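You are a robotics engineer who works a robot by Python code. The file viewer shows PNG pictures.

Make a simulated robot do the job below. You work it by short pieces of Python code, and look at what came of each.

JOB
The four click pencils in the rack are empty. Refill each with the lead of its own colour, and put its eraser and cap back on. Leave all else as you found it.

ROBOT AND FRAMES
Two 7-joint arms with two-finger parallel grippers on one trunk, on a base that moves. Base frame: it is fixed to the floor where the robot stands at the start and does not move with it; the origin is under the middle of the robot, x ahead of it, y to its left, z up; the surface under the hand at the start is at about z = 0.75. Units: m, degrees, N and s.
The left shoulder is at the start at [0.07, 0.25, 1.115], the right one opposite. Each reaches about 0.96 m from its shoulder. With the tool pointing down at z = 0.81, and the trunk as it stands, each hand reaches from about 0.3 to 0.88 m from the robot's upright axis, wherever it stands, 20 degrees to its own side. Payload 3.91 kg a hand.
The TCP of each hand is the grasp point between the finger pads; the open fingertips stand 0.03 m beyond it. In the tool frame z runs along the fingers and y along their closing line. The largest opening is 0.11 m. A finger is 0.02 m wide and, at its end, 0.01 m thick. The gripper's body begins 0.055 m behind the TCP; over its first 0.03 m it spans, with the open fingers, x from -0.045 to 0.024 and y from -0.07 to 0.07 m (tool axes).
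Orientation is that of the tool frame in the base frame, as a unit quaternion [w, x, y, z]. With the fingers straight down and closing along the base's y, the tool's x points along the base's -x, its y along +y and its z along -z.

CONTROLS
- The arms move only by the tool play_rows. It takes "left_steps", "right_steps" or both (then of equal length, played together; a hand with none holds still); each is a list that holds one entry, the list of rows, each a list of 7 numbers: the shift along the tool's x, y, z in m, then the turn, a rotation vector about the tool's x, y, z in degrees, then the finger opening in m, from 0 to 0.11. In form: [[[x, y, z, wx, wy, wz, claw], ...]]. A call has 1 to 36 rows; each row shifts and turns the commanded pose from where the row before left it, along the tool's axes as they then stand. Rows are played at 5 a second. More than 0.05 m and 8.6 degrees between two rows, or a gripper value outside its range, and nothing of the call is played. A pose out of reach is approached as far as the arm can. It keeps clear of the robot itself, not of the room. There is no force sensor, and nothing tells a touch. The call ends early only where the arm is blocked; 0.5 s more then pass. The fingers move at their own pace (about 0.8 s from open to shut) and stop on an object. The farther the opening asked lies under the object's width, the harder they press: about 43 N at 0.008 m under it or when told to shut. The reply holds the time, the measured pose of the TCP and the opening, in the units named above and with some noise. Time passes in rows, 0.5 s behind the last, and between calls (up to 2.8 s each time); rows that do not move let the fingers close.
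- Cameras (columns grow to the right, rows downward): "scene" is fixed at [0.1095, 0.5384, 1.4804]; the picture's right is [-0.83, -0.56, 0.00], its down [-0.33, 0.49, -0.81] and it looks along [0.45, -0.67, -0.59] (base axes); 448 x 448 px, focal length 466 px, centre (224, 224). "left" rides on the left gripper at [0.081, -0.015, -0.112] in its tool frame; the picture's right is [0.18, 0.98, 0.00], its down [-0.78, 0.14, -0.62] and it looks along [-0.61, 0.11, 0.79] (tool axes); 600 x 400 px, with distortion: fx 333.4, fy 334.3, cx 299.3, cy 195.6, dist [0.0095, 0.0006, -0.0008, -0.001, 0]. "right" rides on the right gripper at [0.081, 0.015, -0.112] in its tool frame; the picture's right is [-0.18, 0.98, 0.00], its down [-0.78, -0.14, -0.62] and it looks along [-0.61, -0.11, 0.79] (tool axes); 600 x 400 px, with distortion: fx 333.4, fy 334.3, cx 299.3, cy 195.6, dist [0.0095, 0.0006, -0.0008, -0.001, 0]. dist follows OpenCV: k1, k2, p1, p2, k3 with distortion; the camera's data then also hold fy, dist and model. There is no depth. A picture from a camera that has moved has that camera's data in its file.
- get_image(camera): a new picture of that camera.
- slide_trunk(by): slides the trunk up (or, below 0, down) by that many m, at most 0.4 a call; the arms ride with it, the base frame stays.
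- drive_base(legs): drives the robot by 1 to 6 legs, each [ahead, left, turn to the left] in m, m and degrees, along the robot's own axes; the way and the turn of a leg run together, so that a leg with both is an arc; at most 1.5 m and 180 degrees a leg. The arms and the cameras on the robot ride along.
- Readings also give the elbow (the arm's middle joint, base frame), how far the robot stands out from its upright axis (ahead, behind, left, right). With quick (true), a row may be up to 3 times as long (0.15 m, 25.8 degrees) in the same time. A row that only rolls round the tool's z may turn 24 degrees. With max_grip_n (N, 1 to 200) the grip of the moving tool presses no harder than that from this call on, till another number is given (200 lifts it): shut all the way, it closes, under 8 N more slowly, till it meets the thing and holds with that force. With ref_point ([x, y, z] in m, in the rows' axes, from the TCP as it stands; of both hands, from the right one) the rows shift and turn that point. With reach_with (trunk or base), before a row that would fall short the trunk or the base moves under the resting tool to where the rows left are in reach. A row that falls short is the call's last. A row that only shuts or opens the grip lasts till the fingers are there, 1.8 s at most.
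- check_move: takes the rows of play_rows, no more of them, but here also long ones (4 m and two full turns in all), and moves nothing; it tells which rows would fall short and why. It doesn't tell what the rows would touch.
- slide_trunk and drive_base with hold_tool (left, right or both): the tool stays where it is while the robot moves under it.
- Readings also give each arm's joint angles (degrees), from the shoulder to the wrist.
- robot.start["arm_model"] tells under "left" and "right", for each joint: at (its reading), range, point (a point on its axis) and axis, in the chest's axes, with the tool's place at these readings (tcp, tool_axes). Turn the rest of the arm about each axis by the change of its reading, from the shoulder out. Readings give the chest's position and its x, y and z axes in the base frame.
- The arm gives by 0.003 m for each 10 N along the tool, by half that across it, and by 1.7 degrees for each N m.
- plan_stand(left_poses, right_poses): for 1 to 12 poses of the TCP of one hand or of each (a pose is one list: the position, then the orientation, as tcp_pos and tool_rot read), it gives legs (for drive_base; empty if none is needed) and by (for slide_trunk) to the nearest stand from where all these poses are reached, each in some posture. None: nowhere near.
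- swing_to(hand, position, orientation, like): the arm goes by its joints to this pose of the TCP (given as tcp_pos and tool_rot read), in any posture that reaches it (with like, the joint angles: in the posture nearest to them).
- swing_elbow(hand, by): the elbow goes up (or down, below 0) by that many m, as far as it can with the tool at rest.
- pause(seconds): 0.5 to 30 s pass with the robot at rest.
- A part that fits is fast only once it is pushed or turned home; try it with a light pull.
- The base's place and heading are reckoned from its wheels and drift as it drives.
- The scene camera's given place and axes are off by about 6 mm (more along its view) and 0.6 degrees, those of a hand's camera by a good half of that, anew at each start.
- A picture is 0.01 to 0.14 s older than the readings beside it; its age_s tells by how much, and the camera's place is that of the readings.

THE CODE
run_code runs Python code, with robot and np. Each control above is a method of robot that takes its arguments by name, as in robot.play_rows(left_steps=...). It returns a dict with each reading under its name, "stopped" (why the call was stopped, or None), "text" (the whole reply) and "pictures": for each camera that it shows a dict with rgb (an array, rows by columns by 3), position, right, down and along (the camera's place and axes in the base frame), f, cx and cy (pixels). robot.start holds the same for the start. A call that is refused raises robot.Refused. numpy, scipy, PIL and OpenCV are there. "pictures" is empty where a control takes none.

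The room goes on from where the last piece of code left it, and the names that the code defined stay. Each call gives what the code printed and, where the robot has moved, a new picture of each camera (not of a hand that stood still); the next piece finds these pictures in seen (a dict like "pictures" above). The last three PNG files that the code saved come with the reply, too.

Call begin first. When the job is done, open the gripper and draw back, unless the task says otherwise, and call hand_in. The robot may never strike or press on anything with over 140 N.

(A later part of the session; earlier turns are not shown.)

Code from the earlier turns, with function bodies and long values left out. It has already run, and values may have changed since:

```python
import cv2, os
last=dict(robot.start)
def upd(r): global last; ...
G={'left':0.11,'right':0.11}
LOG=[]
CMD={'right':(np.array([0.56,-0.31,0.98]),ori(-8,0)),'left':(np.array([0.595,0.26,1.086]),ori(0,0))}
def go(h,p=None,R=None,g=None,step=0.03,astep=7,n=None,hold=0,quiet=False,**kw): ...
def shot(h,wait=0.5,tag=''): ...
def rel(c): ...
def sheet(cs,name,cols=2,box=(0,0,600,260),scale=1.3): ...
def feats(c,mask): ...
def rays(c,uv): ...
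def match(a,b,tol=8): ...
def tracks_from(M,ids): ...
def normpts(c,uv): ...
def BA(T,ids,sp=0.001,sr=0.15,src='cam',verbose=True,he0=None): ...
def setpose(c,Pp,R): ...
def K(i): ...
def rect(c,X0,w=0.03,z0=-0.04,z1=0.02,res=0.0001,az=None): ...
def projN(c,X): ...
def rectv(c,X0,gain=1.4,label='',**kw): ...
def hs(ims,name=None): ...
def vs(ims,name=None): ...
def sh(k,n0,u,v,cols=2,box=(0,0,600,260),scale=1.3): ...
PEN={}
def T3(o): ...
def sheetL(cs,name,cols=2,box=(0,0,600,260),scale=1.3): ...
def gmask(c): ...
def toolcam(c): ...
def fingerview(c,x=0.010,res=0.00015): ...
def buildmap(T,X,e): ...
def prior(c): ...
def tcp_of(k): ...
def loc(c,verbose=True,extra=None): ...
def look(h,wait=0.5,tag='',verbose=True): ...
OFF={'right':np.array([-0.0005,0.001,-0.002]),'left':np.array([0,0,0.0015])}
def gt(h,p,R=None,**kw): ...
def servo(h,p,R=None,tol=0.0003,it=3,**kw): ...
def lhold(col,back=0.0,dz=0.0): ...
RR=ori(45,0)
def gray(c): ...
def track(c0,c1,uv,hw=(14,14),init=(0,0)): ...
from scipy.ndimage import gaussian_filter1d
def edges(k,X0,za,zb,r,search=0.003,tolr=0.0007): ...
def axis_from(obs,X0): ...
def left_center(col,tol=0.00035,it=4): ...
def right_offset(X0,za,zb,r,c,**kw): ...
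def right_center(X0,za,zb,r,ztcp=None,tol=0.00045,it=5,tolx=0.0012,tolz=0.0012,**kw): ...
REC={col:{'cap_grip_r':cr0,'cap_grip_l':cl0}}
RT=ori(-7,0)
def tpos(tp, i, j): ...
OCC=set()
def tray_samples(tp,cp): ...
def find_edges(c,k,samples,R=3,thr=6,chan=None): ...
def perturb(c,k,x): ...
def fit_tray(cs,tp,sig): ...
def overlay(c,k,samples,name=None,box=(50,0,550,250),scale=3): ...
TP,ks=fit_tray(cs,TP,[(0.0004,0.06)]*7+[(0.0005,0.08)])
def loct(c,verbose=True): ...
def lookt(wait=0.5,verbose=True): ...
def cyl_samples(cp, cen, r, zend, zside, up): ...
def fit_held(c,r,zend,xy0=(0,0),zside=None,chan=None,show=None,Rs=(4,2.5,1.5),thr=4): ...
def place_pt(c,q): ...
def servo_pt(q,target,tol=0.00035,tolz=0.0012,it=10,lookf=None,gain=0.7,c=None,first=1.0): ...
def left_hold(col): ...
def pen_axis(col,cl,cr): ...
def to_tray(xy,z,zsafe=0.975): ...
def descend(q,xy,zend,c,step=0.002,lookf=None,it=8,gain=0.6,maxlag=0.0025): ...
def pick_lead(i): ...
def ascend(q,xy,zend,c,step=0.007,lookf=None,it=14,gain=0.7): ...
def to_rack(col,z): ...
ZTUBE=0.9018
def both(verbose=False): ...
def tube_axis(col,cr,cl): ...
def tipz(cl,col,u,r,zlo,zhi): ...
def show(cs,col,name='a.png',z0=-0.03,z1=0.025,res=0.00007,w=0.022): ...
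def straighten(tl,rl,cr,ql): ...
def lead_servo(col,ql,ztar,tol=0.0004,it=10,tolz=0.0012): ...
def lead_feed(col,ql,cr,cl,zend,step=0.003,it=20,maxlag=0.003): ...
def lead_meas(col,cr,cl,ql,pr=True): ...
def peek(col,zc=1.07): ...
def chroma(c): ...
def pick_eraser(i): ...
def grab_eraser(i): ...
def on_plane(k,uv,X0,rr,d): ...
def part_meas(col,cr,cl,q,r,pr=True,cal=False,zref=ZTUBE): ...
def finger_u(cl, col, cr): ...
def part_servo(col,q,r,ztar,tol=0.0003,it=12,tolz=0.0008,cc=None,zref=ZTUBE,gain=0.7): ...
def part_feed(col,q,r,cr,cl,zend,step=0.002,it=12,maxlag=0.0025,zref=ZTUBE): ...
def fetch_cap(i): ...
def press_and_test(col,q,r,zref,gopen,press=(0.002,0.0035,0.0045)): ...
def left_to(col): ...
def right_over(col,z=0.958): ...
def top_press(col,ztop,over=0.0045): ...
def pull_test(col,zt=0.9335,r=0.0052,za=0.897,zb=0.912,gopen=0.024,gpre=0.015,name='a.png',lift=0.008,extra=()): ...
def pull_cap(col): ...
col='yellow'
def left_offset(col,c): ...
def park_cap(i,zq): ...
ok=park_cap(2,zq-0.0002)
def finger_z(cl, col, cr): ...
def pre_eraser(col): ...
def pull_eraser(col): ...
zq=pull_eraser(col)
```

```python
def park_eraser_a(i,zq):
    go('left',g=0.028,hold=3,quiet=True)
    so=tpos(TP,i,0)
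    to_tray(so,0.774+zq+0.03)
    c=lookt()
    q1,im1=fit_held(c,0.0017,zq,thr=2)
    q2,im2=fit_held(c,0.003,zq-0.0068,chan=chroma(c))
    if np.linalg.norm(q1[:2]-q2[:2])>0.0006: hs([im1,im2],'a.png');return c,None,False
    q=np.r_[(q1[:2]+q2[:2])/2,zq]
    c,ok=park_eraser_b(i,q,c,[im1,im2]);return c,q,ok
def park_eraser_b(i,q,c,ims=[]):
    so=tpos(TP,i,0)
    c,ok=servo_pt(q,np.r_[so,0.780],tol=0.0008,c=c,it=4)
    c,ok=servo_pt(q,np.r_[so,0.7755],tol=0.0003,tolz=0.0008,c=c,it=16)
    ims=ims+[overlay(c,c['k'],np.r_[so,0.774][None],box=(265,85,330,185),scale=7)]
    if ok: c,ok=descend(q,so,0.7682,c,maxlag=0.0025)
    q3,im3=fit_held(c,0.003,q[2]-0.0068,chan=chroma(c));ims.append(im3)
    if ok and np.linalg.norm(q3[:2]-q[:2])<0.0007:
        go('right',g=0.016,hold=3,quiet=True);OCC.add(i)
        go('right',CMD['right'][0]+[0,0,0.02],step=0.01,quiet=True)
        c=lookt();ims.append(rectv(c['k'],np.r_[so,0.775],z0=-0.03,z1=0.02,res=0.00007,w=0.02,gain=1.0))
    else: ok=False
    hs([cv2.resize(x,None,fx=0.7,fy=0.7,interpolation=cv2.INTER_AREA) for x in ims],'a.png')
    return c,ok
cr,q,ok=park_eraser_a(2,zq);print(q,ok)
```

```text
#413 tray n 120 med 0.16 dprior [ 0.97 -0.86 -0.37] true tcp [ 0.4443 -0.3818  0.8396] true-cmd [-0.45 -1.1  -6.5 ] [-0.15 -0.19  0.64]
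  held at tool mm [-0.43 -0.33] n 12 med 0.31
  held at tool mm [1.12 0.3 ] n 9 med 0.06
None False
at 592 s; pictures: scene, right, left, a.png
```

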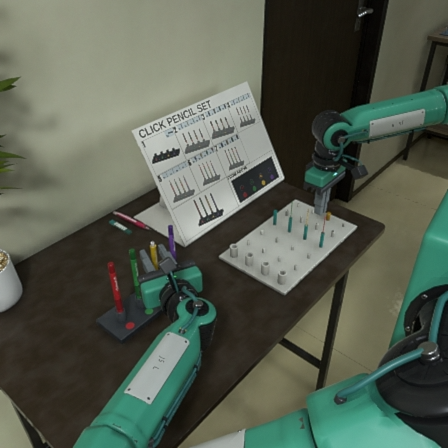

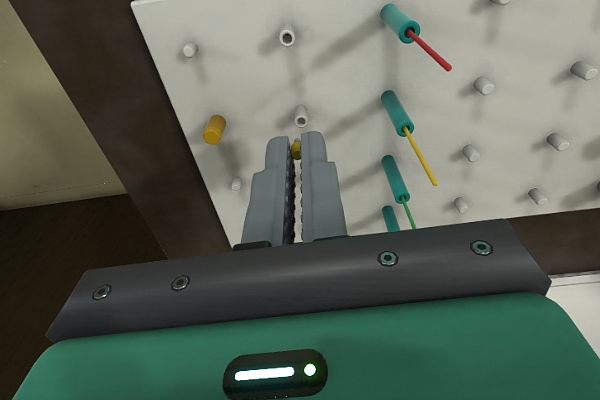

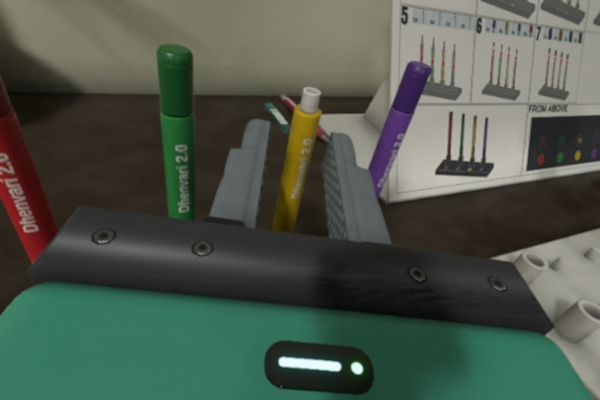

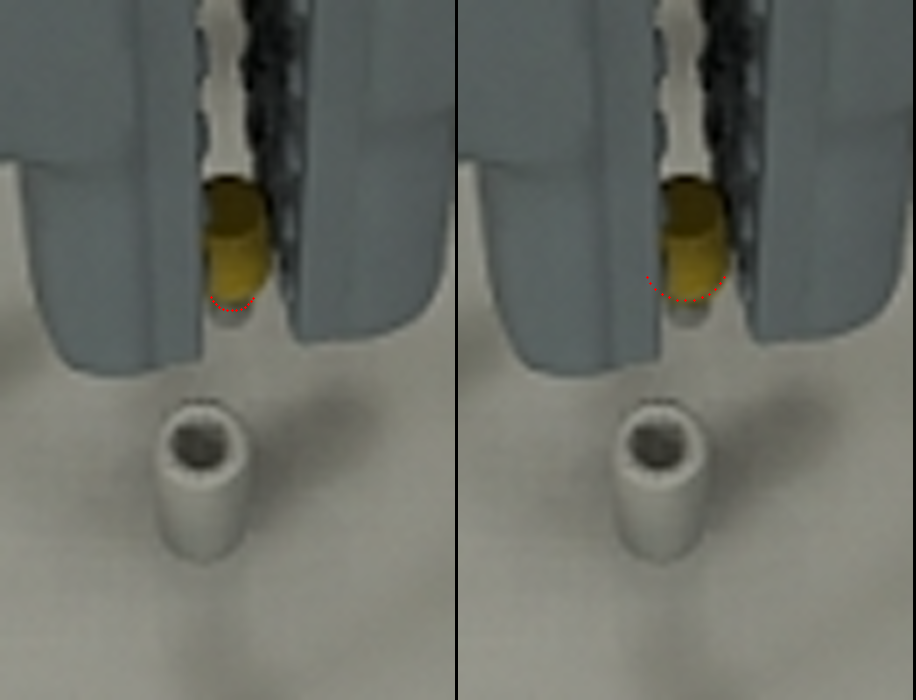

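```python
def fit_eraser(c,zq):
    q2,im2=fit_held(c,0.003,zq-0.0068,chan=chroma(c),Rs=(6,3,1.5))
    q1,im1=fit_held(c,0.0017,zq,xy0=q2[:2],thr=2,Rs=(1.5,1.2))
    ok=np.linalg.norm(q1[:2]-q2[:2])<0.0006
    return np.r_[(q1[:2]+q2[:2])/2,zq],[im1,im2],ok
def park_eraser_a(i,zq):
    go('left',g=0.028,hold=3,quiet=True)
    so=tpos(TP,i,0)
    to_tray(so,0.774+zq+0.03)
    c=lookt()
    q,ims,ok=fit_eraser(c,zq)
    if not ok: hs(ims,'a.png');return c,None,False
    c,ok=park_eraser_b(i,q,c,ims);return c,q,ok
q,ims,ok=fit_eraser(cr,zq)
if ok: cr,ok=park_eraser_b(2,q,cr,ims)
print(q,ok)
```

```text
held at tool mm [1.12 0.3 ] n 9 med 0.06
  held at tool mm [0.95 0.12] n 13 med 0.11
   #413 err mm [-2.82 -1.58 20.99] off [-0.5 -1.1 -6.5]
   #414 err mm [-0.97  0.39  3.36] off [-0.6 -0.2 -5.2]
   #415 err mm [0.11 1.05 1.25] off [-0.2  0.7 -4.3]
   #416 err mm [-0.37  0.56  0.04] off [-0.6  0.9 -4.7]
   #416 err mm [-0.37  0.56  4.54] off [-0.6  0.9 -4.7]
   #417 err mm [ 0.35 -0.15  0.38] off [-0.1  0.6 -4.7]
   #418 err mm [ 0.41 -0.21  0.43] off [ 0.2  0.5 -4.7]
   #419 err mm [-0.72  0.1   0.33] off [-0.7  0.6 -4.8]
   #420 err mm [-0.17  0.32  0.04] off [-0.6  0.9 -5.1]
   #421 err mm [ 0.67 -0.35 -0.09] off [ 0.1  0.5 -5.2]
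   #422 err mm [-0.14  0.12  0.62] off [-0.2  0.7 -4.5]
   #423 xy err [0.41 0.35] z 0.7739 off [ 0.2  1.  -4.7]
   #424 xy err [-0.09 -0.19] z 0.7728 off [-0.   0.7 -3.8]
   #425 xy err [0.46 0.12] z 0.7699 off [ 0.5  0.9 -4.7]
   #426 xy err [-0.08 -0.35] z 0.7690 off [ 0.2  0.4 -3.8]
   #427 xy err [-0.11 -0.34] z 0.7683 off [ 0.1  0.2 -3.7]
  held at tool mm [1.21 0.31] n 9 med 0.04
#428 tray n 101 med 0.18 dprior [ 0.65 -0.33 -0.32] true tcp [ 0.4462 -0.3799  0.8252] true-cmd [-0.71  1.   -5.48] [-0.04 -0.22  0.63]
[0.001  0.0002 0.0386] True
at 610 s; pictures: scene, right, a.png
```

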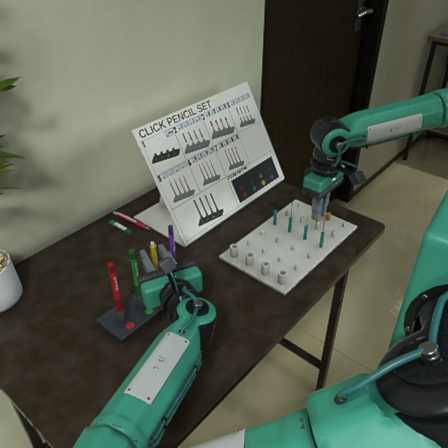

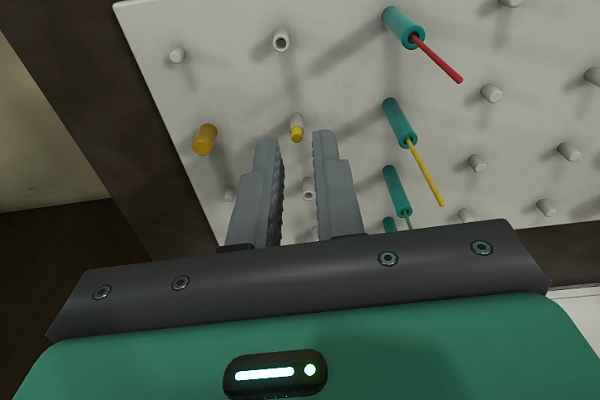

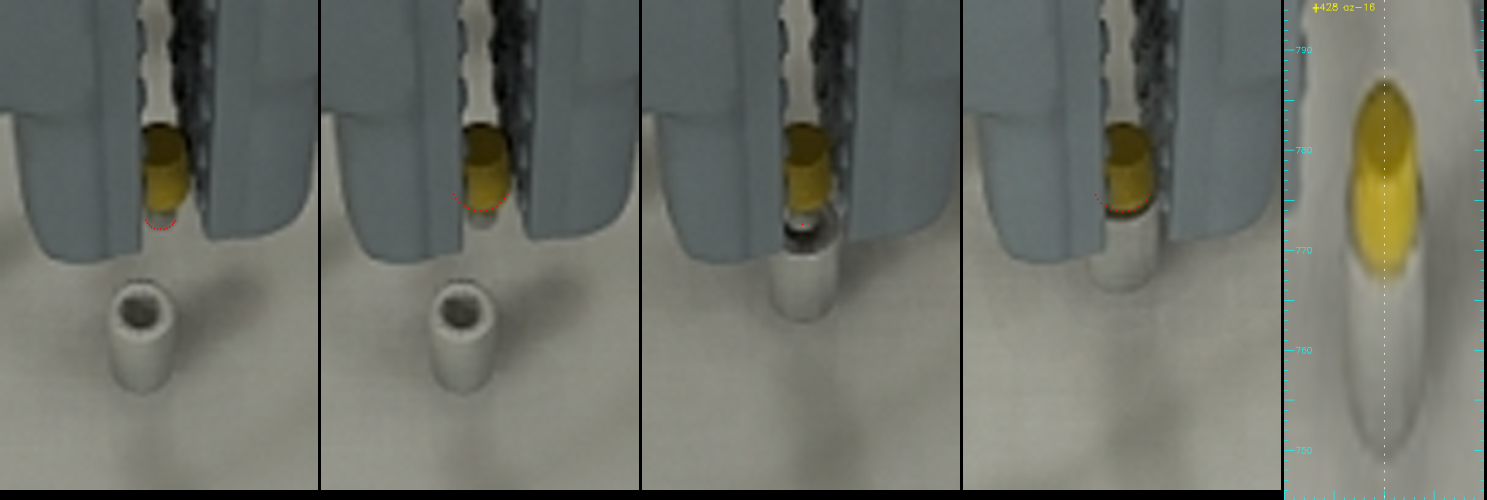

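```python
def fetch_lead(i,col):
    xy=tpos(TP,i,-1);G['right']=0.016
    go('right',np.r_[CMD['right'][0][:2],0.915],quiet=True)
    gt('right',np.r_[xy,0.90],RT,quiet=True)
    c,ok=pick_lead(i);c0=c
    if not ok: return None
    go('right',g=0.008,hold=2,quiet=True)
    go('right',g=0.0,hold=6,max_grip_n=10,quiet=True)
    c1=lookt();print('width',last['right_gripper_width'])
    ql=np.array([0,0,c1['true'][0][2]-0.758])
    c=ascend(ql,place_pt(c1,ql)[:2],0.806,c1)
    go('right',CMD['right'][0]+[0,0,0.055],quiet=True,step=0.01)
    c=lookt()
    hs([rectv(x['k'],np.r_[xy,0.848],z0=-0.07,z1=0.04,res=0.00015,w=0.03,gain=1.0) for x in (c0,c1)]+[overlay(c,c['k'],place_pt(c,ql)[None],box=(240,20,360,170),scale=5)],'b.png')
    return ql
def lead_arrive(col,ql):
    to_rack(col,ZTUBE+ql[2]+0.016)
    left_hold(col)
    cr,cl=both(True);OFF['right']=cr['true'][0]-cr['cmd'][0]
    e,zt,tl,rl=lead_meas(col,cr,cl,ql)
    go('right',CMD['right'][0]+np.r_[-e*0.8,ZTUBE+0.007-zt],quiet=True,step=0.003)
    cr,cl=both();e,zt,tl,rl=lead_meas(col,cr,cl,ql)
    show((cl,cr),col)
    return cr,cl,tl,rl
OFFR=np.array([-0.002,0.0015,-0.0035])
ql=fetch_lead(2,col);print(ql)
if ql is not None: cr,cl,tl,rl=lead_arrive(col,ql)
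```

```text
#429 err mm [-2.62 -1.72 15.65] off [-3.5 -0.7 -4.3]
   #430 err mm [1.92 1.05 1.97] off [-0.8  0.8 -3.9]
   #431 err mm [0.59 0.01 0.93] off [-0.7  0.5 -3.6]
   #432 err mm [0.73 1.18 3.55] off [-0.6  1.7 -3. ]
   #433 err mm [-0.27  0.26  0.01] off [-1.1  1.6 -3.3]
#434 tray n 96 med 0.20 dprior [ 0.7  -0.53  0.6 ] true tcp [ 0.4529 -0.3262  0.8474] true-cmd [-0.63  1.66 -3.39] [ 0.07 -0.04  0.71]
width 0.0013
   #435 xy err [-0.15 -0.12] z 0.7639 off [-0.7  1.5 -4.5]
   #436 xy err [ 0.33 -0.94] z 0.7713 off [-0.3  0.5 -4.1]
   #437 xy err [ 0.24 -0.07] z 0.7784 off [-0.1  0.9 -4. ]
   #438 xy err [0.13 0.2 ] z 0.7852 off [-0.2  1.1 -4.2]
   #439 xy err [-0.54 -0.57] z 0.7923 off [-0.9  0.4 -4.1]
   #440 xy err [ 0.09 -0.16] z 0.7981 off [-0.6  0.4 -5.3]
   #441 xy err [-0.22 -1.05] z 0.8058 off [-0.8 -0.7 -4.6]
#442 tray n 129 med 0.11 dprior [-0.24 -0.92  0.56] true tcp [ 0.4529 -0.3254  0.9489] true-cmd [-0.59  1.32 -5.88] [ 0.09 -0.02  0.69]
[0.     0.     0.0894]
#443 left inl 82 / 114 dprior mm [0.36 0.71 0.03] true tcp [0.6163 0.0292 0.8678] true-cmd [-1.39  1.07  1.52] [-0.12  0.29 -0.14]
  barrel seen: u 0.17 w 11.25; in left tool mm [20.23  0.3  13.65]
#444 left inl 83 / 118 dprior mm [0.34 0.78 0.08] true tcp [0.6162 0.0292 0.8679] true-cmd [-1.26  1.49  1.57] [-0.12  0.28 -0.14]
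  barrel seen: u 0.15 w 11.20; in left tool mm [20.18  0.3  13.75]
#445 left inl 81 / 116 dprior mm [0.32 0.71 0.09] true tcp [0.6162 0.0292 0.8679] true-cmd [-1.07  1.76  1.59] [-0.12  0.3  -0.12]
  barrel seen: u 0.20 w 11.20; in left tool mm [20.17  0.28 13.71]
  left width 0.01
#446 right inl 6 / 29 dprior mm [ 0.37 -0.28  0.07] true tcp [0.6268 0.0219 1.0067] true-cmd [-3.34  1.18 -4.06] [ 0.15 -0.14  0.06]
#447 left inl 84 / 125 dprior mm [-0.05  0.56  0.46] true tcp [0.6163 0.0285 0.8671] true-cmd [-0.93  1.08  0.78] [-0.02  0.11 -0.16]
   #446 L: tube -0.03 lead 0.60 (w 1.9) tilt 0.0 | R: tube -0.70 lead -0.83 (w 2.1) | dxy [-0.64 -0.3 ] ztip 0.9172 left 0.9159 off [-3.3  1.2 -4.1]
   #448 L: tube -0.05 lead -0.95 (w 1.8) tilt 0.1 | R: tube -0.60 lead -0.50 (w 2.0) | dxy [0.86 0.48] ztip 0.9083 left 0.9075 off [-2.4  1.6 -4.6]
at 646 s; pictures: scene, right, left, b.png, a.png
```

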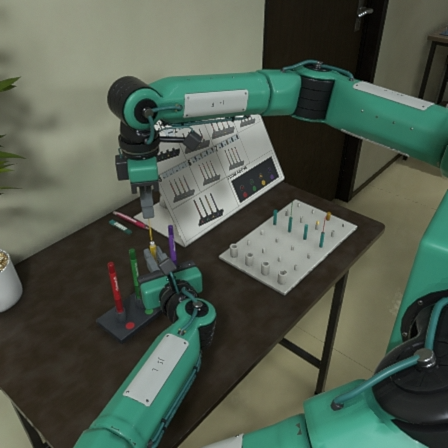

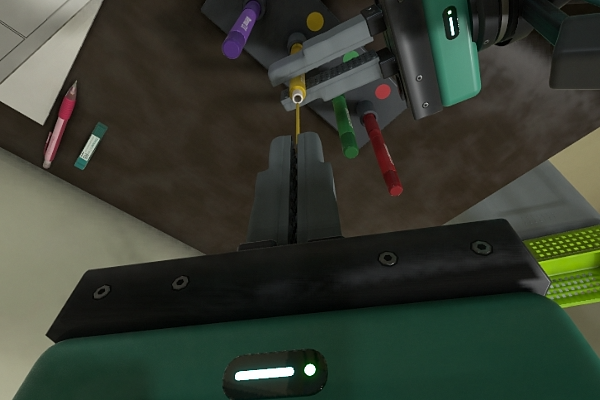

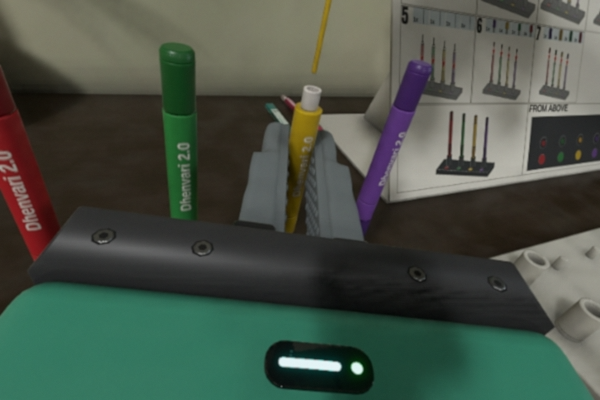

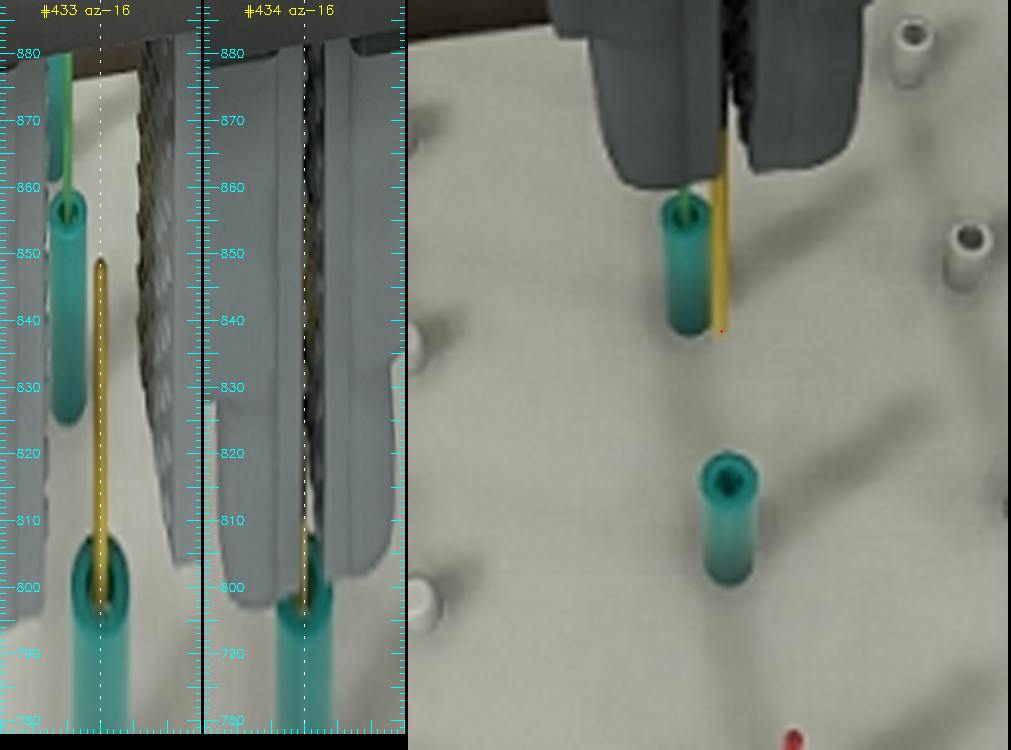

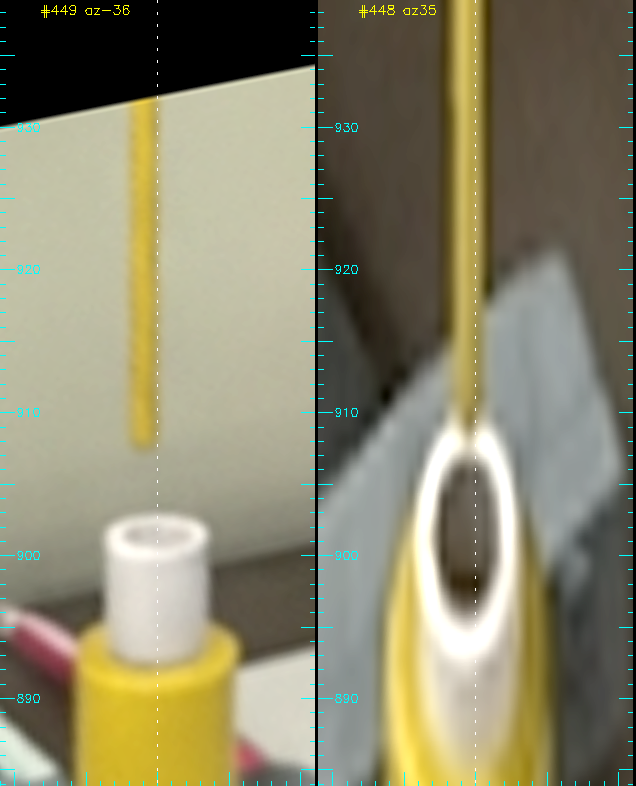

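```python
def lead_insert(col,ql):
    cr,cl,ok=lead_servo(col,ql,ZTUBE+0.0025,tol=0.00045,it=14,tolz=0.001)
    c0=(cl,cr)
    if ok: cr,cl,ok=lead_feed(col,ql,cr,cl,0.898,step=0.002)
    if ok: cr,cl,ok=lead_feed(col,ql,cr,cl,0.867,step=0.004)
    c1=(cl,cr)
    if ok:
        go('right',g=0.012,hold=5,quiet=True)
        cr,cl=both()
    show(c0+c1+(cl,cr),col,z0=-0.03,z1=0.025,w=0.016)
    return ok
ql[2]+=0.0009
print(lead_insert(col,ql))
```

```text
#450 L: tube -0.03 lead -0.95 (w 1.8) tilt 0.1 | R: tube -0.70 lead -0.55 (w 2.0) | dxy [0.92 0.47] ztip 0.9074 left 0.9076 off [-2.2  1.7 -4.5]
   #452 L: tube 0.02 lead -0.45 (w 1.8) tilt 0.2 | R: tube -0.23 lead 0.02 (w 2.1) | dxy [0.62 0.13] ztip 0.9049 left nan off [-1.6  1.4 -4.5]
   #454 L: tube 0.12 lead 0.32 (w 1.9) tilt 0.2 | R: tube -0.20 lead 0.07 (w 2.1) | dxy [ 0.06 -0.29] ztip 0.9049 left nan off [-1.6  1.  -4.1]
   #456 L: tube -0.00 lead 0.20 (w 1.8) tilt 0.1 | R: tube -0.45 lead -1.48 (w 2.1) | dxy [-1.04  0.52] ztip 0.9033 left nan off [-3.2  1.7 -3.6]
   #458 L: tube -0.03 lead -0.75 (w 1.9) tilt 0.1 | R: tube -0.40 lead -0.95 (w 2.0) | dxy [0.15 0.78] ztip 0.8998 left nan off [-2.4  2.4 -5.1]
   #460 L: tube 0.02 lead -0.73 (w 1.9) tilt 0.0 | R: tube -0.65 lead -1.25 (w 2.0) | dxy [0.13 0.83] ztip 0.8990 left nan off [-2.6  3.  -4.2]
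   #462 L: tube 0.12 lead 0.10 (w 1.8) tilt 0.1 | R: tube -0.58 lead -0.10 (w 2.0) | dxy [ 0.42 -0.28] ztip 0.8983 left nan off [-2.3  2.2 -3.9]
   #464 L: tube -0.03 lead -0.25 (w 1.8) tilt 0.1 | R: tube -0.55 lead -0.42 (w 2.0) | dxy [0.3  0.06] ztip 0.8931 left nan off [-1.7  2.7 -5.1]
   #466 L: tube 0.22 lead 1.32 (w 1.9) tilt 0.1 | R: tube 1.20 lead -0.01 (w 2.0) | dxy [-1.97  0.09] ztip 0.8895 left nan off [-2.6  1.4 -4.7]
   off centre
False
at 657 s; pictures: scene, right, left, a.png
```

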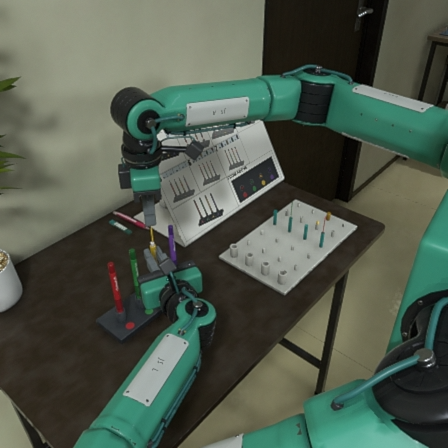

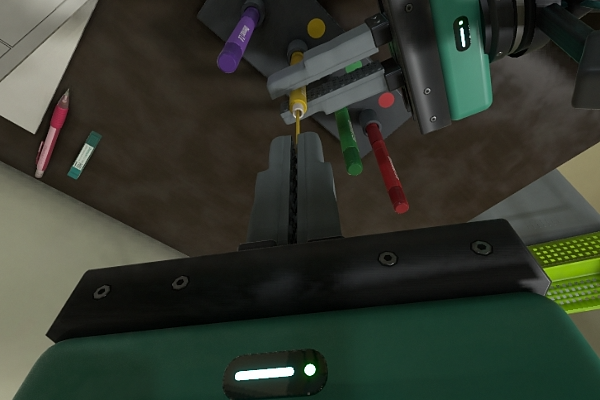

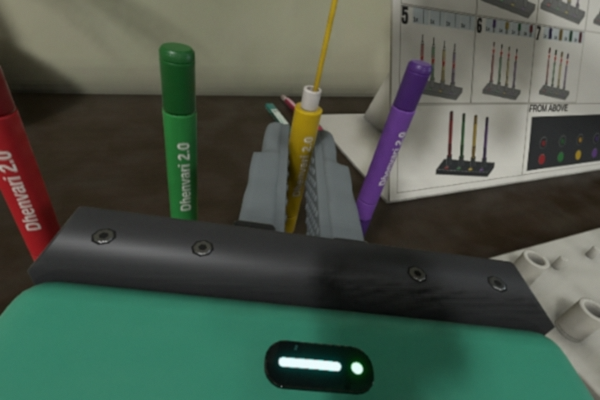

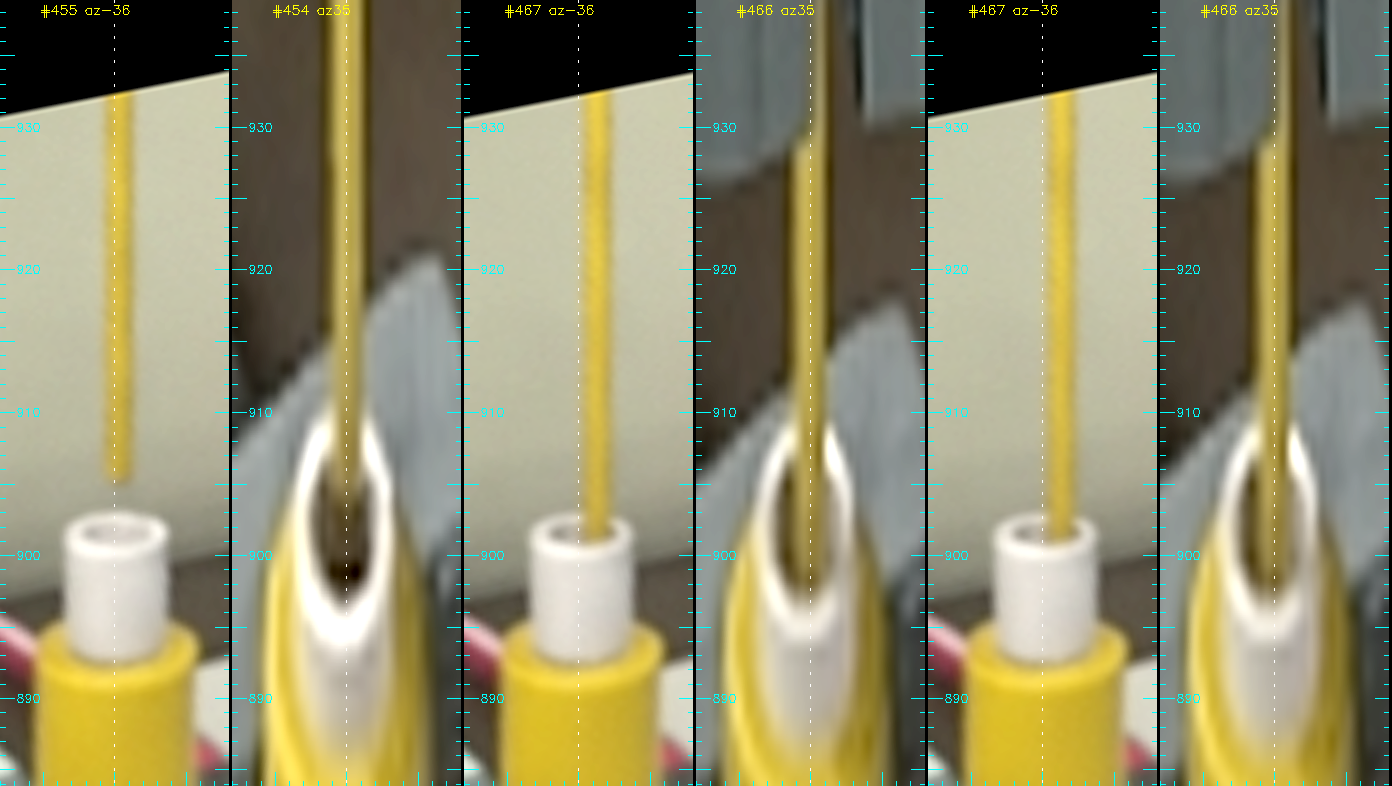

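```python
def tube_axis(col,cr,cl):
    a=edges(cl['k'],PEN[col],0.8955,0.9000,0.00365,tolr=0.0004)
    b0=edges(cr['k'],PEN[col],0.880,0.890,0.0056,tolr=0.0005)
    Xs=PEN[col]+b0[0]*b0[2]
    b=edges(cr['k'],Xs,0.893,0.902,0.00365,tolr=0.0004,search=0.0005);b=(b[0]+b0[0],)+b[1:]
    return axis_from([(cl['k'],a),(cr['k'],b)],PEN[col]),a,b
cr,cl=both();lead_meas(col,cr,cl,ql)
cr,cl,ok=lead_feed(col,ql,cr,cl,0.867,step=0.004)
c1=(cl,cr)
if ok:
    go('right',g=0.012,hold=5,quiet=True)
    cr,cl=both()
show(c1+(cl,cr),col,z0=-0.03,z1=0.025,w=0.02);print(ok)
```

```text
#468 L: tube 0.07 lead 1.20 (w 1.9) tilt 0.1 | R: tube -0.23 lead 0.13 (w 2.0) | dxy [-0.67 -0.9 ] ztip 0.8894 left nan off [-2.5  1.4 -4.8]
   #470 L: tube 0.07 lead 0.67 (w 1.9) tilt 0.0 | R: tube -0.48 lead 0.05 (w 2.0) | dxy [-0.07 -0.69] ztip 0.8859 left nan off [-2.3  1.3 -4.2]
   #472 L: tube 0.17 lead -0.23 (w 1.9) tilt 0.1 | R: tube -0.38 lead -0.95 (w 2.0) | dxy [-0.15  0.6 ] ztip 0.8816 left nan off [-2.   2.4 -4.5]
   #474 L: tube 0.20 lead -0.15 (w 1.8) tilt 0.1 | R: tube 0.17 lead 0.91 (w 2.0) | dxy [ 0.93 -0.24] ztip 0.8778 left nan off [-1.3  1.1 -4.4]
   #476 L: tube 0.22 lead -0.03 (w 1.8) tilt 0.1 | R: tube -0.23 lead -0.49 (w 2.0) | dxy [-0.01  0.32] ztip 0.8743 left nan off [-2.   1.7 -3.9]
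   #478 L: tube 0.12 lead -0.30 (w 1.8) tilt 0.0 | R: tube -0.60 lead -1.32 (w 2.0) | dxy [-0.25  0.71] ztip 0.8700 left nan off [-2.3  2.7 -4.2]
   #480 L: tube 0.15 lead 0.77 (w 1.8) tilt 0.1 | R: tube -0.20 lead 0.08 (w 2.0) | dxy [-0.3  -0.55] ztip 0.8676 left nan off [-2.6  1.4 -3.6]
True
at 668 s; pictures: scene, right, left, a.png
```

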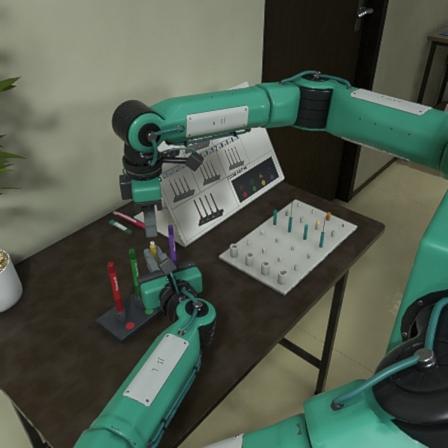

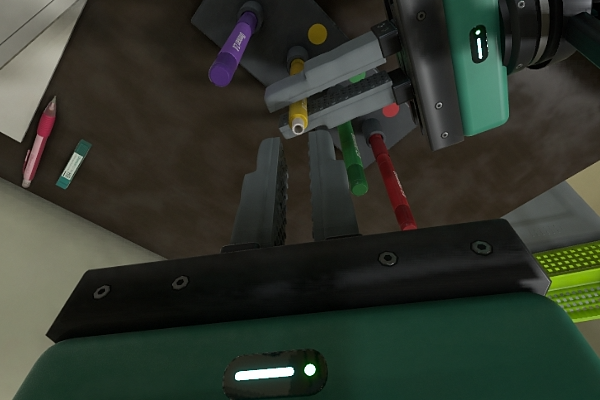

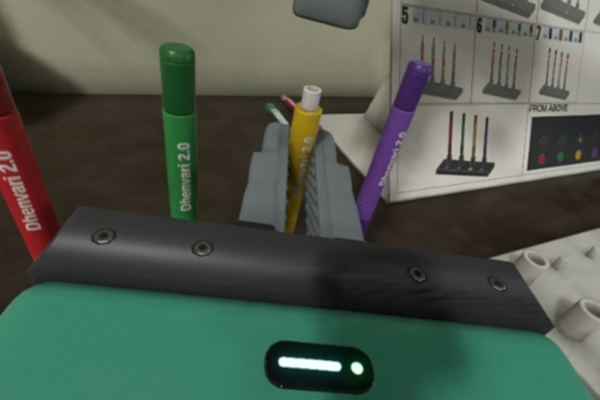

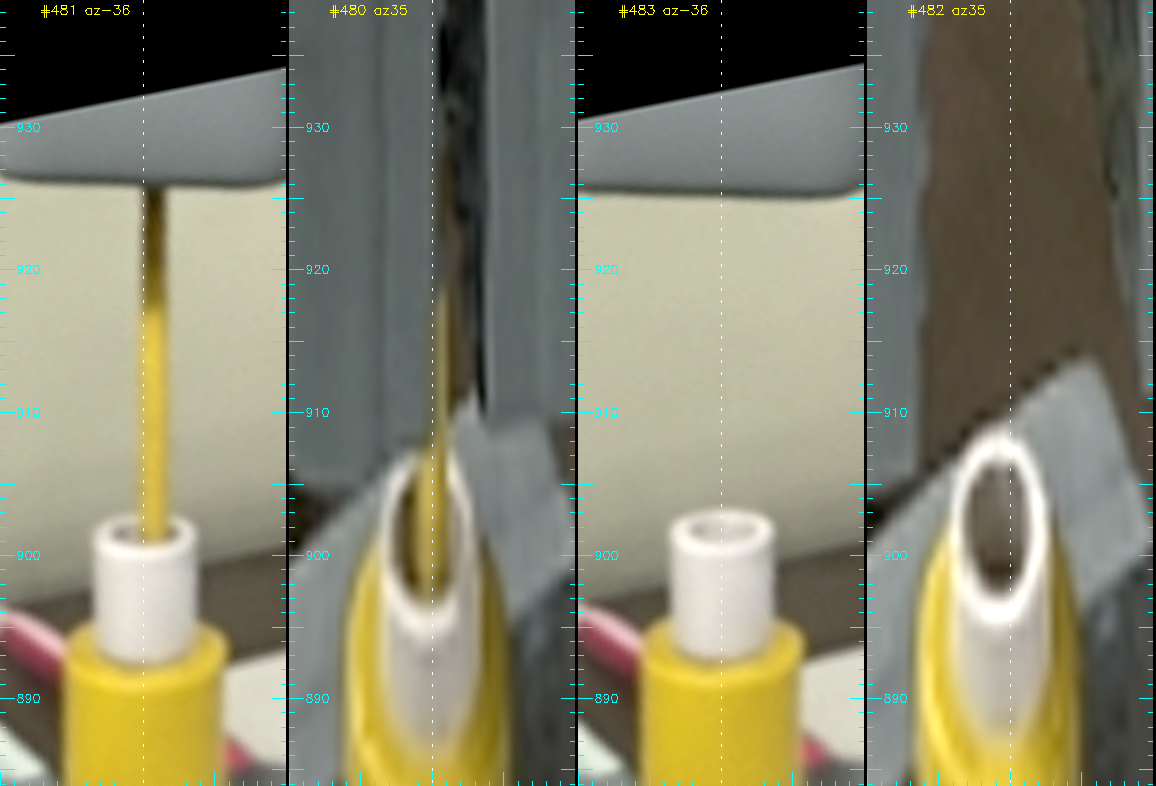

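```python
def grab_eraser(i):
    go('right',g=0.011,hold=2,quiet=True)
    go('right',g=0.0,hold=5,max_grip_n=20,quiet=True)
    c=lookt();print('width',last['right_gripper_width'])
    qe=np.array([0,0,c['true'][0][2]-0.7673])
    if not 0.004<last['right_gripper_width']<0.006: return c,None,None
    c=ascend(qe,place_pt(c,qe)[:2],0.777,c,step=0.004)
    go('right',CMD['right'][0]+[0,0,0.022],quiet=True);OCC.discard(i)
    c=lookt()
    q,ims,ok=fit_eraser(c,qe[2]);print(ok)
    return c,q,ims[0]
def eraser_arrive(i,col):
    go('left',g=0.028,hold=3,quiet=True);G['right']=0.018
    c,ok=pick_eraser(i)
    if not ok: return None
    c,qe,im=grab_eraser(i)
    if qe is None: return None
    to_rack(col,ZTUBE+qe[2]+0.012)
    left_hold(col)
    cr,cl=both(True)
    part_meas(col,cr,cl,qe,0.0017,cal=True);c0=(cl,cr)
    cr,cl,ok=part_servo(col,qe,0.0017,ZTUBE+0.006,tol=0.0008,tolz=0.0015,cc=(cr,cl),it=5)
    hs([im]+[rectv(c['k'],PEN[col],z0=-0.04,z1=0.015,res=0.00008,w=0.02) for c in c0+(cl,cr)],'a.png')
    return qe,cr,cl
o=eraser_arrive(2,col)
if o: qe,cr,cl=o;print(qe)
```

```text
#484 err mm [-1.18 -1.31 10.26] off [ 0.4 -0.7 -3.2]
   #485 err mm [-0.16  0.24  1.34] off [ 0.6 -0.  -2.9]
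   #485 err mm [-0.16  0.24 12.14] off [ 0.6 -0.  -2.9]
   #486 err mm [ 0.06 -0.46  0.9 ] off [ 0.7 -0.6 -3.2]
   #487 err mm [ 0.09 -0.54  0.93] off [ 0.8 -1.  -2.6]
   #488 err mm [ 0.15  0.55 -0.41] off [ 0.9 -0.3 -3.3]
   #489 err mm [ 0.11 -0.83 -0.56] off [ 1.  -1.3 -3.7]
   #490 err mm [-0.15  0.13  0.38] off [ 0.8 -0.9 -3.2]
#491 tray n 100 med 0.20 dprior [-0.12 -1.02 -0.13] true tcp [ 0.4458 -0.3802  0.8044] true-cmd [ 0.38 -1.12 -3.85] [-0.01  0.23  0.42]
width 0.0055
   #492 xy err [0.81 0.55] z 0.7727 off [ 1.2 -0.6 -2.5]
   #493 xy err [0.97 0.5 ] z 0.7758 off [ 1.9 -0.3 -3.4]
   #494 xy err [0.72 0.14] z 0.7775 off [ 2.3 -0.2 -3.9]
#495 tray n 117 med 0.13 dprior [ 0.36 -1.47 -0.63] true tcp [ 0.4449 -0.3793  0.836 ] true-cmd [ 0.75  0.55 -4.52] [0.02 0.23 0.48]
  held at tool mm [-1.19  0.03] n 11 med 0.24
  held at tool mm [-1.26  0.09] n 12 med 0.14
True
#496 left inl 77 / 112 dprior mm [0.17 0.08 0.41] true tcp [0.6162 0.0284 0.867 ] true-cmd [-1.01  0.97  0.76] [-0.06  0.18 -0.14]
  barrel seen: u -0.30 w 11.10; in left tool mm [20.98 -0.91 13.34]
#497 left inl 81 / 120 dprior mm [0.24 0.07 0.39] true tcp [0.6163 0.0283 0.867 ] true-cmd [-1.23  0.47  0.75] [-0.06  0.2  -0.15]
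  barrel seen: u -0.30 w 11.10; in left tool mm [21.   -0.88 13.27]
#498 left inl 80 / 119 dprior mm [0.2  0.11 0.35] true tcp [0.6163 0.0284 0.867 ] true-cmd [-1.54  0.04  0.7 ] [-0.09  0.2  -0.14]
  barrel seen: u -0.35 w 11.10; in left tool mm [21.04 -0.91 13.33]
#499 left inl 81 / 113 dprior mm [-0.16 -0.6   0.74] true tcp [0.6169 0.0301 0.8679] true-cmd [-1.25  1.21  1.61] [-0.07  0.13 -0.19]
  barrel seen: u -0.63 w 11.15; in left tool mm [20.12  0.52 13.73]
#500 left inl 79 / 113 dprior mm [-0.23 -0.52  0.9 ] true tcp [0.6167 0.0301 0.868 ] true-cmd [-1.09  1.73  1.71] [-0.08  0.18 -0.18]
  barrel seen: u -0.68 w 11.15; in left tool mm [20.02  0.44 13.84]
  left width 0.01
#501 right inl 7 / 23 dprior mm [-0.19 -0.11  0.18] true tcp [0.6285 0.0229 0.9509] true-cmd [-1.6   2.14 -3.54] [-0.07 -0.03  0.25]
#502 left inl 81 / 117 dprior mm [-0.01  0.41  0.13] true tcp [0.6163 0.0293 0.8681] true-cmd [-1.47  0.96  1.83] [-0.12  0.33  0.29]
   cal dR 0.15 dL 0.08
   #501 L: pen -1.10 part -1.05 (w 3.2) | R: pen -0.35 (w 11.2) part -0.51 | dxy [-0.18  0.07] ztip 0.9138 left 0.9140 fb 12.45 off [-1.6  2.1 -3.5]
   #501 L: pen -1.10 part -1.05 (w 3.2) | R: pen -0.35 (w 11.2) part -0.51 | dxy [-0.18  0.07] ztip 0.9138 left 0.9140 fb 12.45 off [-1.6  2.1 -3.5]
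   #503 L: pen -1.03 part -1.45 (w 3.2) | R: pen -0.38 (w 11.3) part -0.18 | dxy [0.54 0.14] ztip 0.9086 left 0.9097 fb 12.45 off [-1.1  2.2 -4.2]
[-0.0012  0.0001  0.0371]
at 709 s; pictures: scene, right, left, a.png
```

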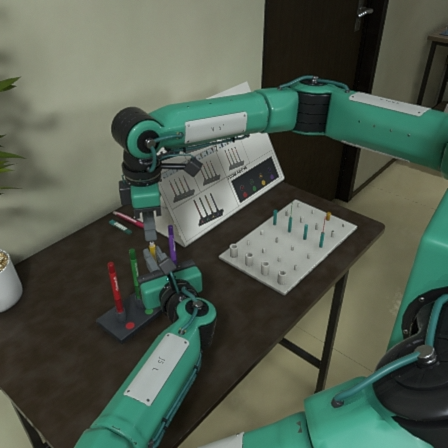

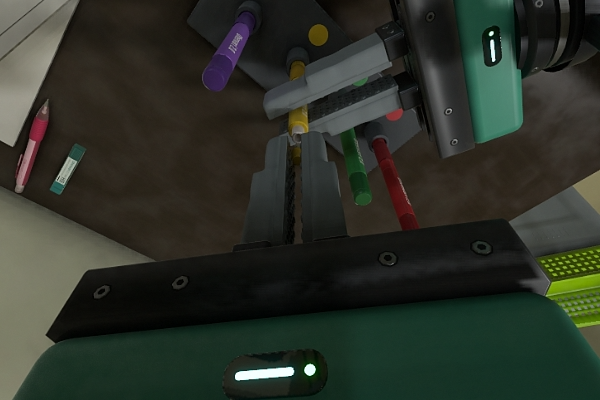

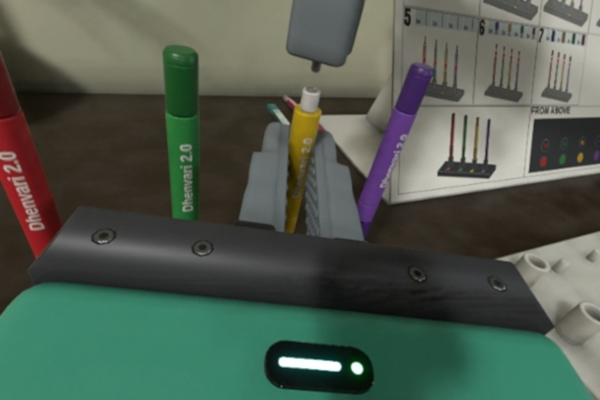

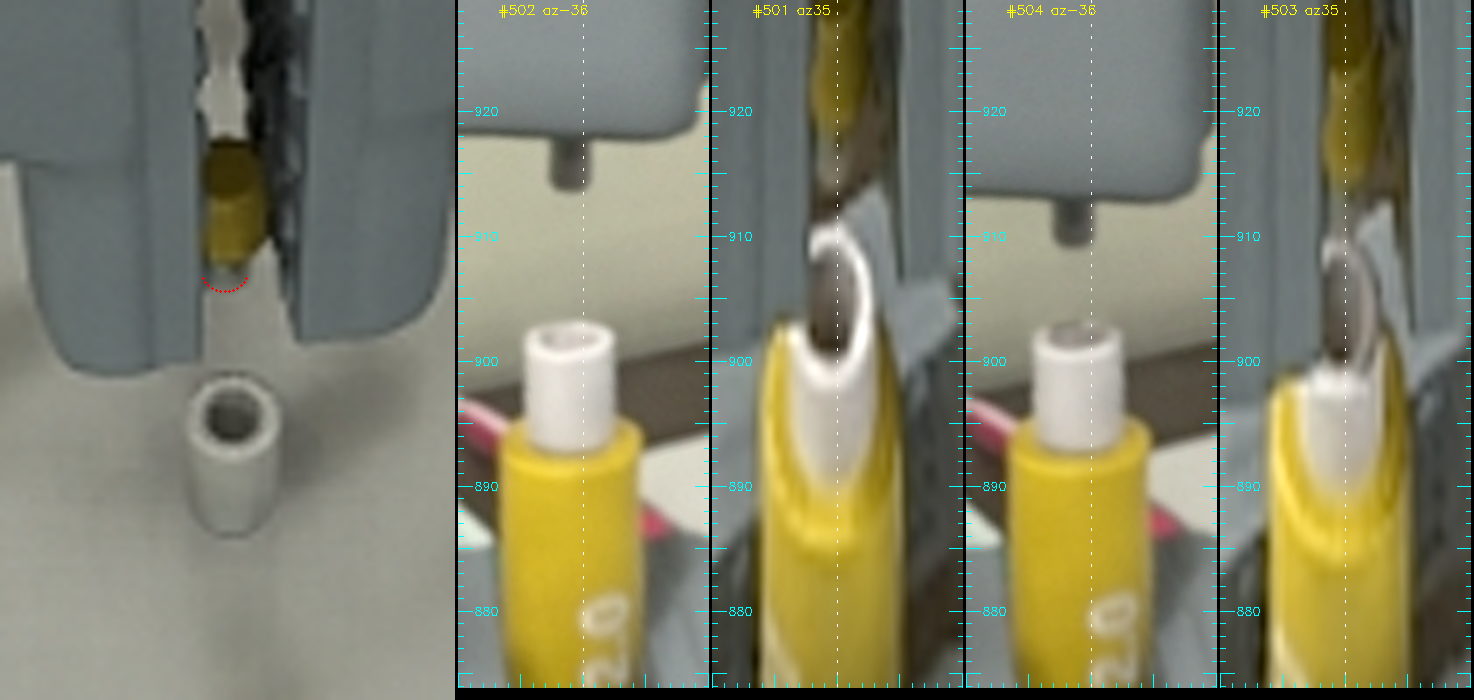

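```python
def eraser_insert(col,qe,cr,cl):
    cr,cl,ok=part_servo(col,qe,0.0017,ZTUBE+0.0018,tol=0.0004,cc=(cr,cl),it=14)
    c0=cl
    if ok: cr,cl,ok=part_feed(col,qe,0.0017,cr,cl,0.8957)
    if not ok: show((c0,cl,cr),col,z0=-0.04,z1=0.01,w=0.02);return False
    p0=CMD['right'][0].copy()
    go('right',p0-[0,0,0.0025],quiet=True,n=3)
    cr,cl=both();part_meas(col,cr,cl,qe,0.0017);c1=cl
    go('right',p0-[0,0,0.0007],quiet=True,n=2)
    go('right',g=0.016,hold=4,quiet=True)
    go('left',g=0.028,hold=3,quiet=True)
    go('right',p0+[0,0,0.022],quiet=True,step=0.005)
    cr,cl=both()
    show((c0,c1,REC[col]['eraser0'],cl),col,z0=-0.035,z1=0.005,w=0.018,res=0.00006,name='b.png')
    return True
qe[2]=0.0366
ok=eraser_insert(col,qe,cr,cl);print(ok)
```

```text
#503 L: pen -1.03 part -1.45 (w 3.2) | R: pen -0.38 (w 11.3) part -0.18 | dxy [0.54 0.14] ztip 0.9091 left 0.9097 fb 12.45 off [-1.1  2.2 -4.2]
   #505 L: pen -0.95 part -0.88 (w 3.1) | R: pen -1.08 (w 11.2) part -0.84 | dxy [ 0.13 -0.19] ztip 0.9064 left 0.9061 fb 12.37 off [-1.5  2.5 -2.8]
   #507 L: pen -1.03 part -0.45 (w 3.2) | R: pen -0.33 (w 11.3) part -1.11 | dxy [-1.17  0.14] ztip 0.9038 left nan fb 12.50 off [-2.4  2.1 -3.3]
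   #509 L: pen -1.03 part -0.28 (w 3.3) | R: pen 0.02 (w 11.3) part 0.40 | dxy [-0.33 -0.69] ztip 0.9042 left nan fb 12.32 off [-2.2  1.  -2.9]
   #511 L: pen -1.00 part -1.43 (w 3.1) | R: pen -0.55 (w 11.2) part -0.14 | dxy [0.72 0.  ] ztip 0.9040 left nan fb 12.37 off [-1.7  1.8 -2.7]
   #513 L: pen -1.05 part 0.43 (w 0.0) | R: pen -0.05 (w 11.3) part 0.52 | dxy [-0.78 -1.26] ztip 0.9020 left nan fb 12.37 off [-1.9  0.4 -4.7]
   #515 L: pen -1.00 part -0.40 (w 3.2) | R: pen 0.02 (w 11.3) part -0.77 | dxy [-1.21  0.14] ztip 0.9046 left nan fb 12.45 off [-3.1  0.7 -3.3]
   #517 L: pen -1.15 part -1.83 (w 3.1) | R: pen -0.45 (w 11.5) part -1.03 | dxy [0.08 0.77] ztip 0.9042 left nan fb 12.47 off [-3.5  1.4 -2.9]
   #519 L: pen -1.05 part -1.53 (w 3.1) | R: pen -0.48 (w 11.3) part 0.09 | dxy [ 0.9  -0.06] ztip 0.9032 left nan fb 12.32 off [-1.9  1.6 -3.4]
   #521 L: pen -1.05 part -0.95 (w 3.2) | R: pen -0.33 (w 11.2) part -0.53 | dxy [-0.26  0.07] ztip 0.9032 left nan fb 12.45 off [-2.5  1.4 -3.4]
   #523 L: pen -0.95 part -1.10 (w 0.0) | R: pen 0.17 (w 11.4) part 0.09 | dxy [0.06 0.14] ztip 0.9011 left nan fb 12.45 off [-2.1  1.2 -3.5]
   #525 L: pen -1.03 part -1.15 (w 0.0) | R: pen -0.00 (w 11.1) part 0.18 | dxy [ 0.26 -0.04] ztip 0.8999 left nan fb 12.45 off [-1.8  1.3 -2.7]
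   #527 L: pen -1.03 part -1.20 (w 0.0) | R: pen -0.13 (w 11.4) part -0.12 | dxy [0.16 0.1 ] ztip 0.8973 left nan fb 12.45 off [-1.9  1.5 -3.3]
   #529 L: pen -0.90 part -1.15 (w 0.0) | R: pen -0.18 (w 11.4) part -0.60 | dxy [-0.15  0.42] ztip 0.8952 left nan fb 12.45 off [-2.1  1.9 -3.6]
   #531 L: pen -0.90 part -1.15 (w 0.0) | R: pen 0.20 (w 11.4) part -0.20 | dxy [-0.14  0.41] ztip 0.8962 left nan fb 12.45 off [-2.   1.4 -0. ]
True
at 730 s; pictures: scene, right, left, b.png
```

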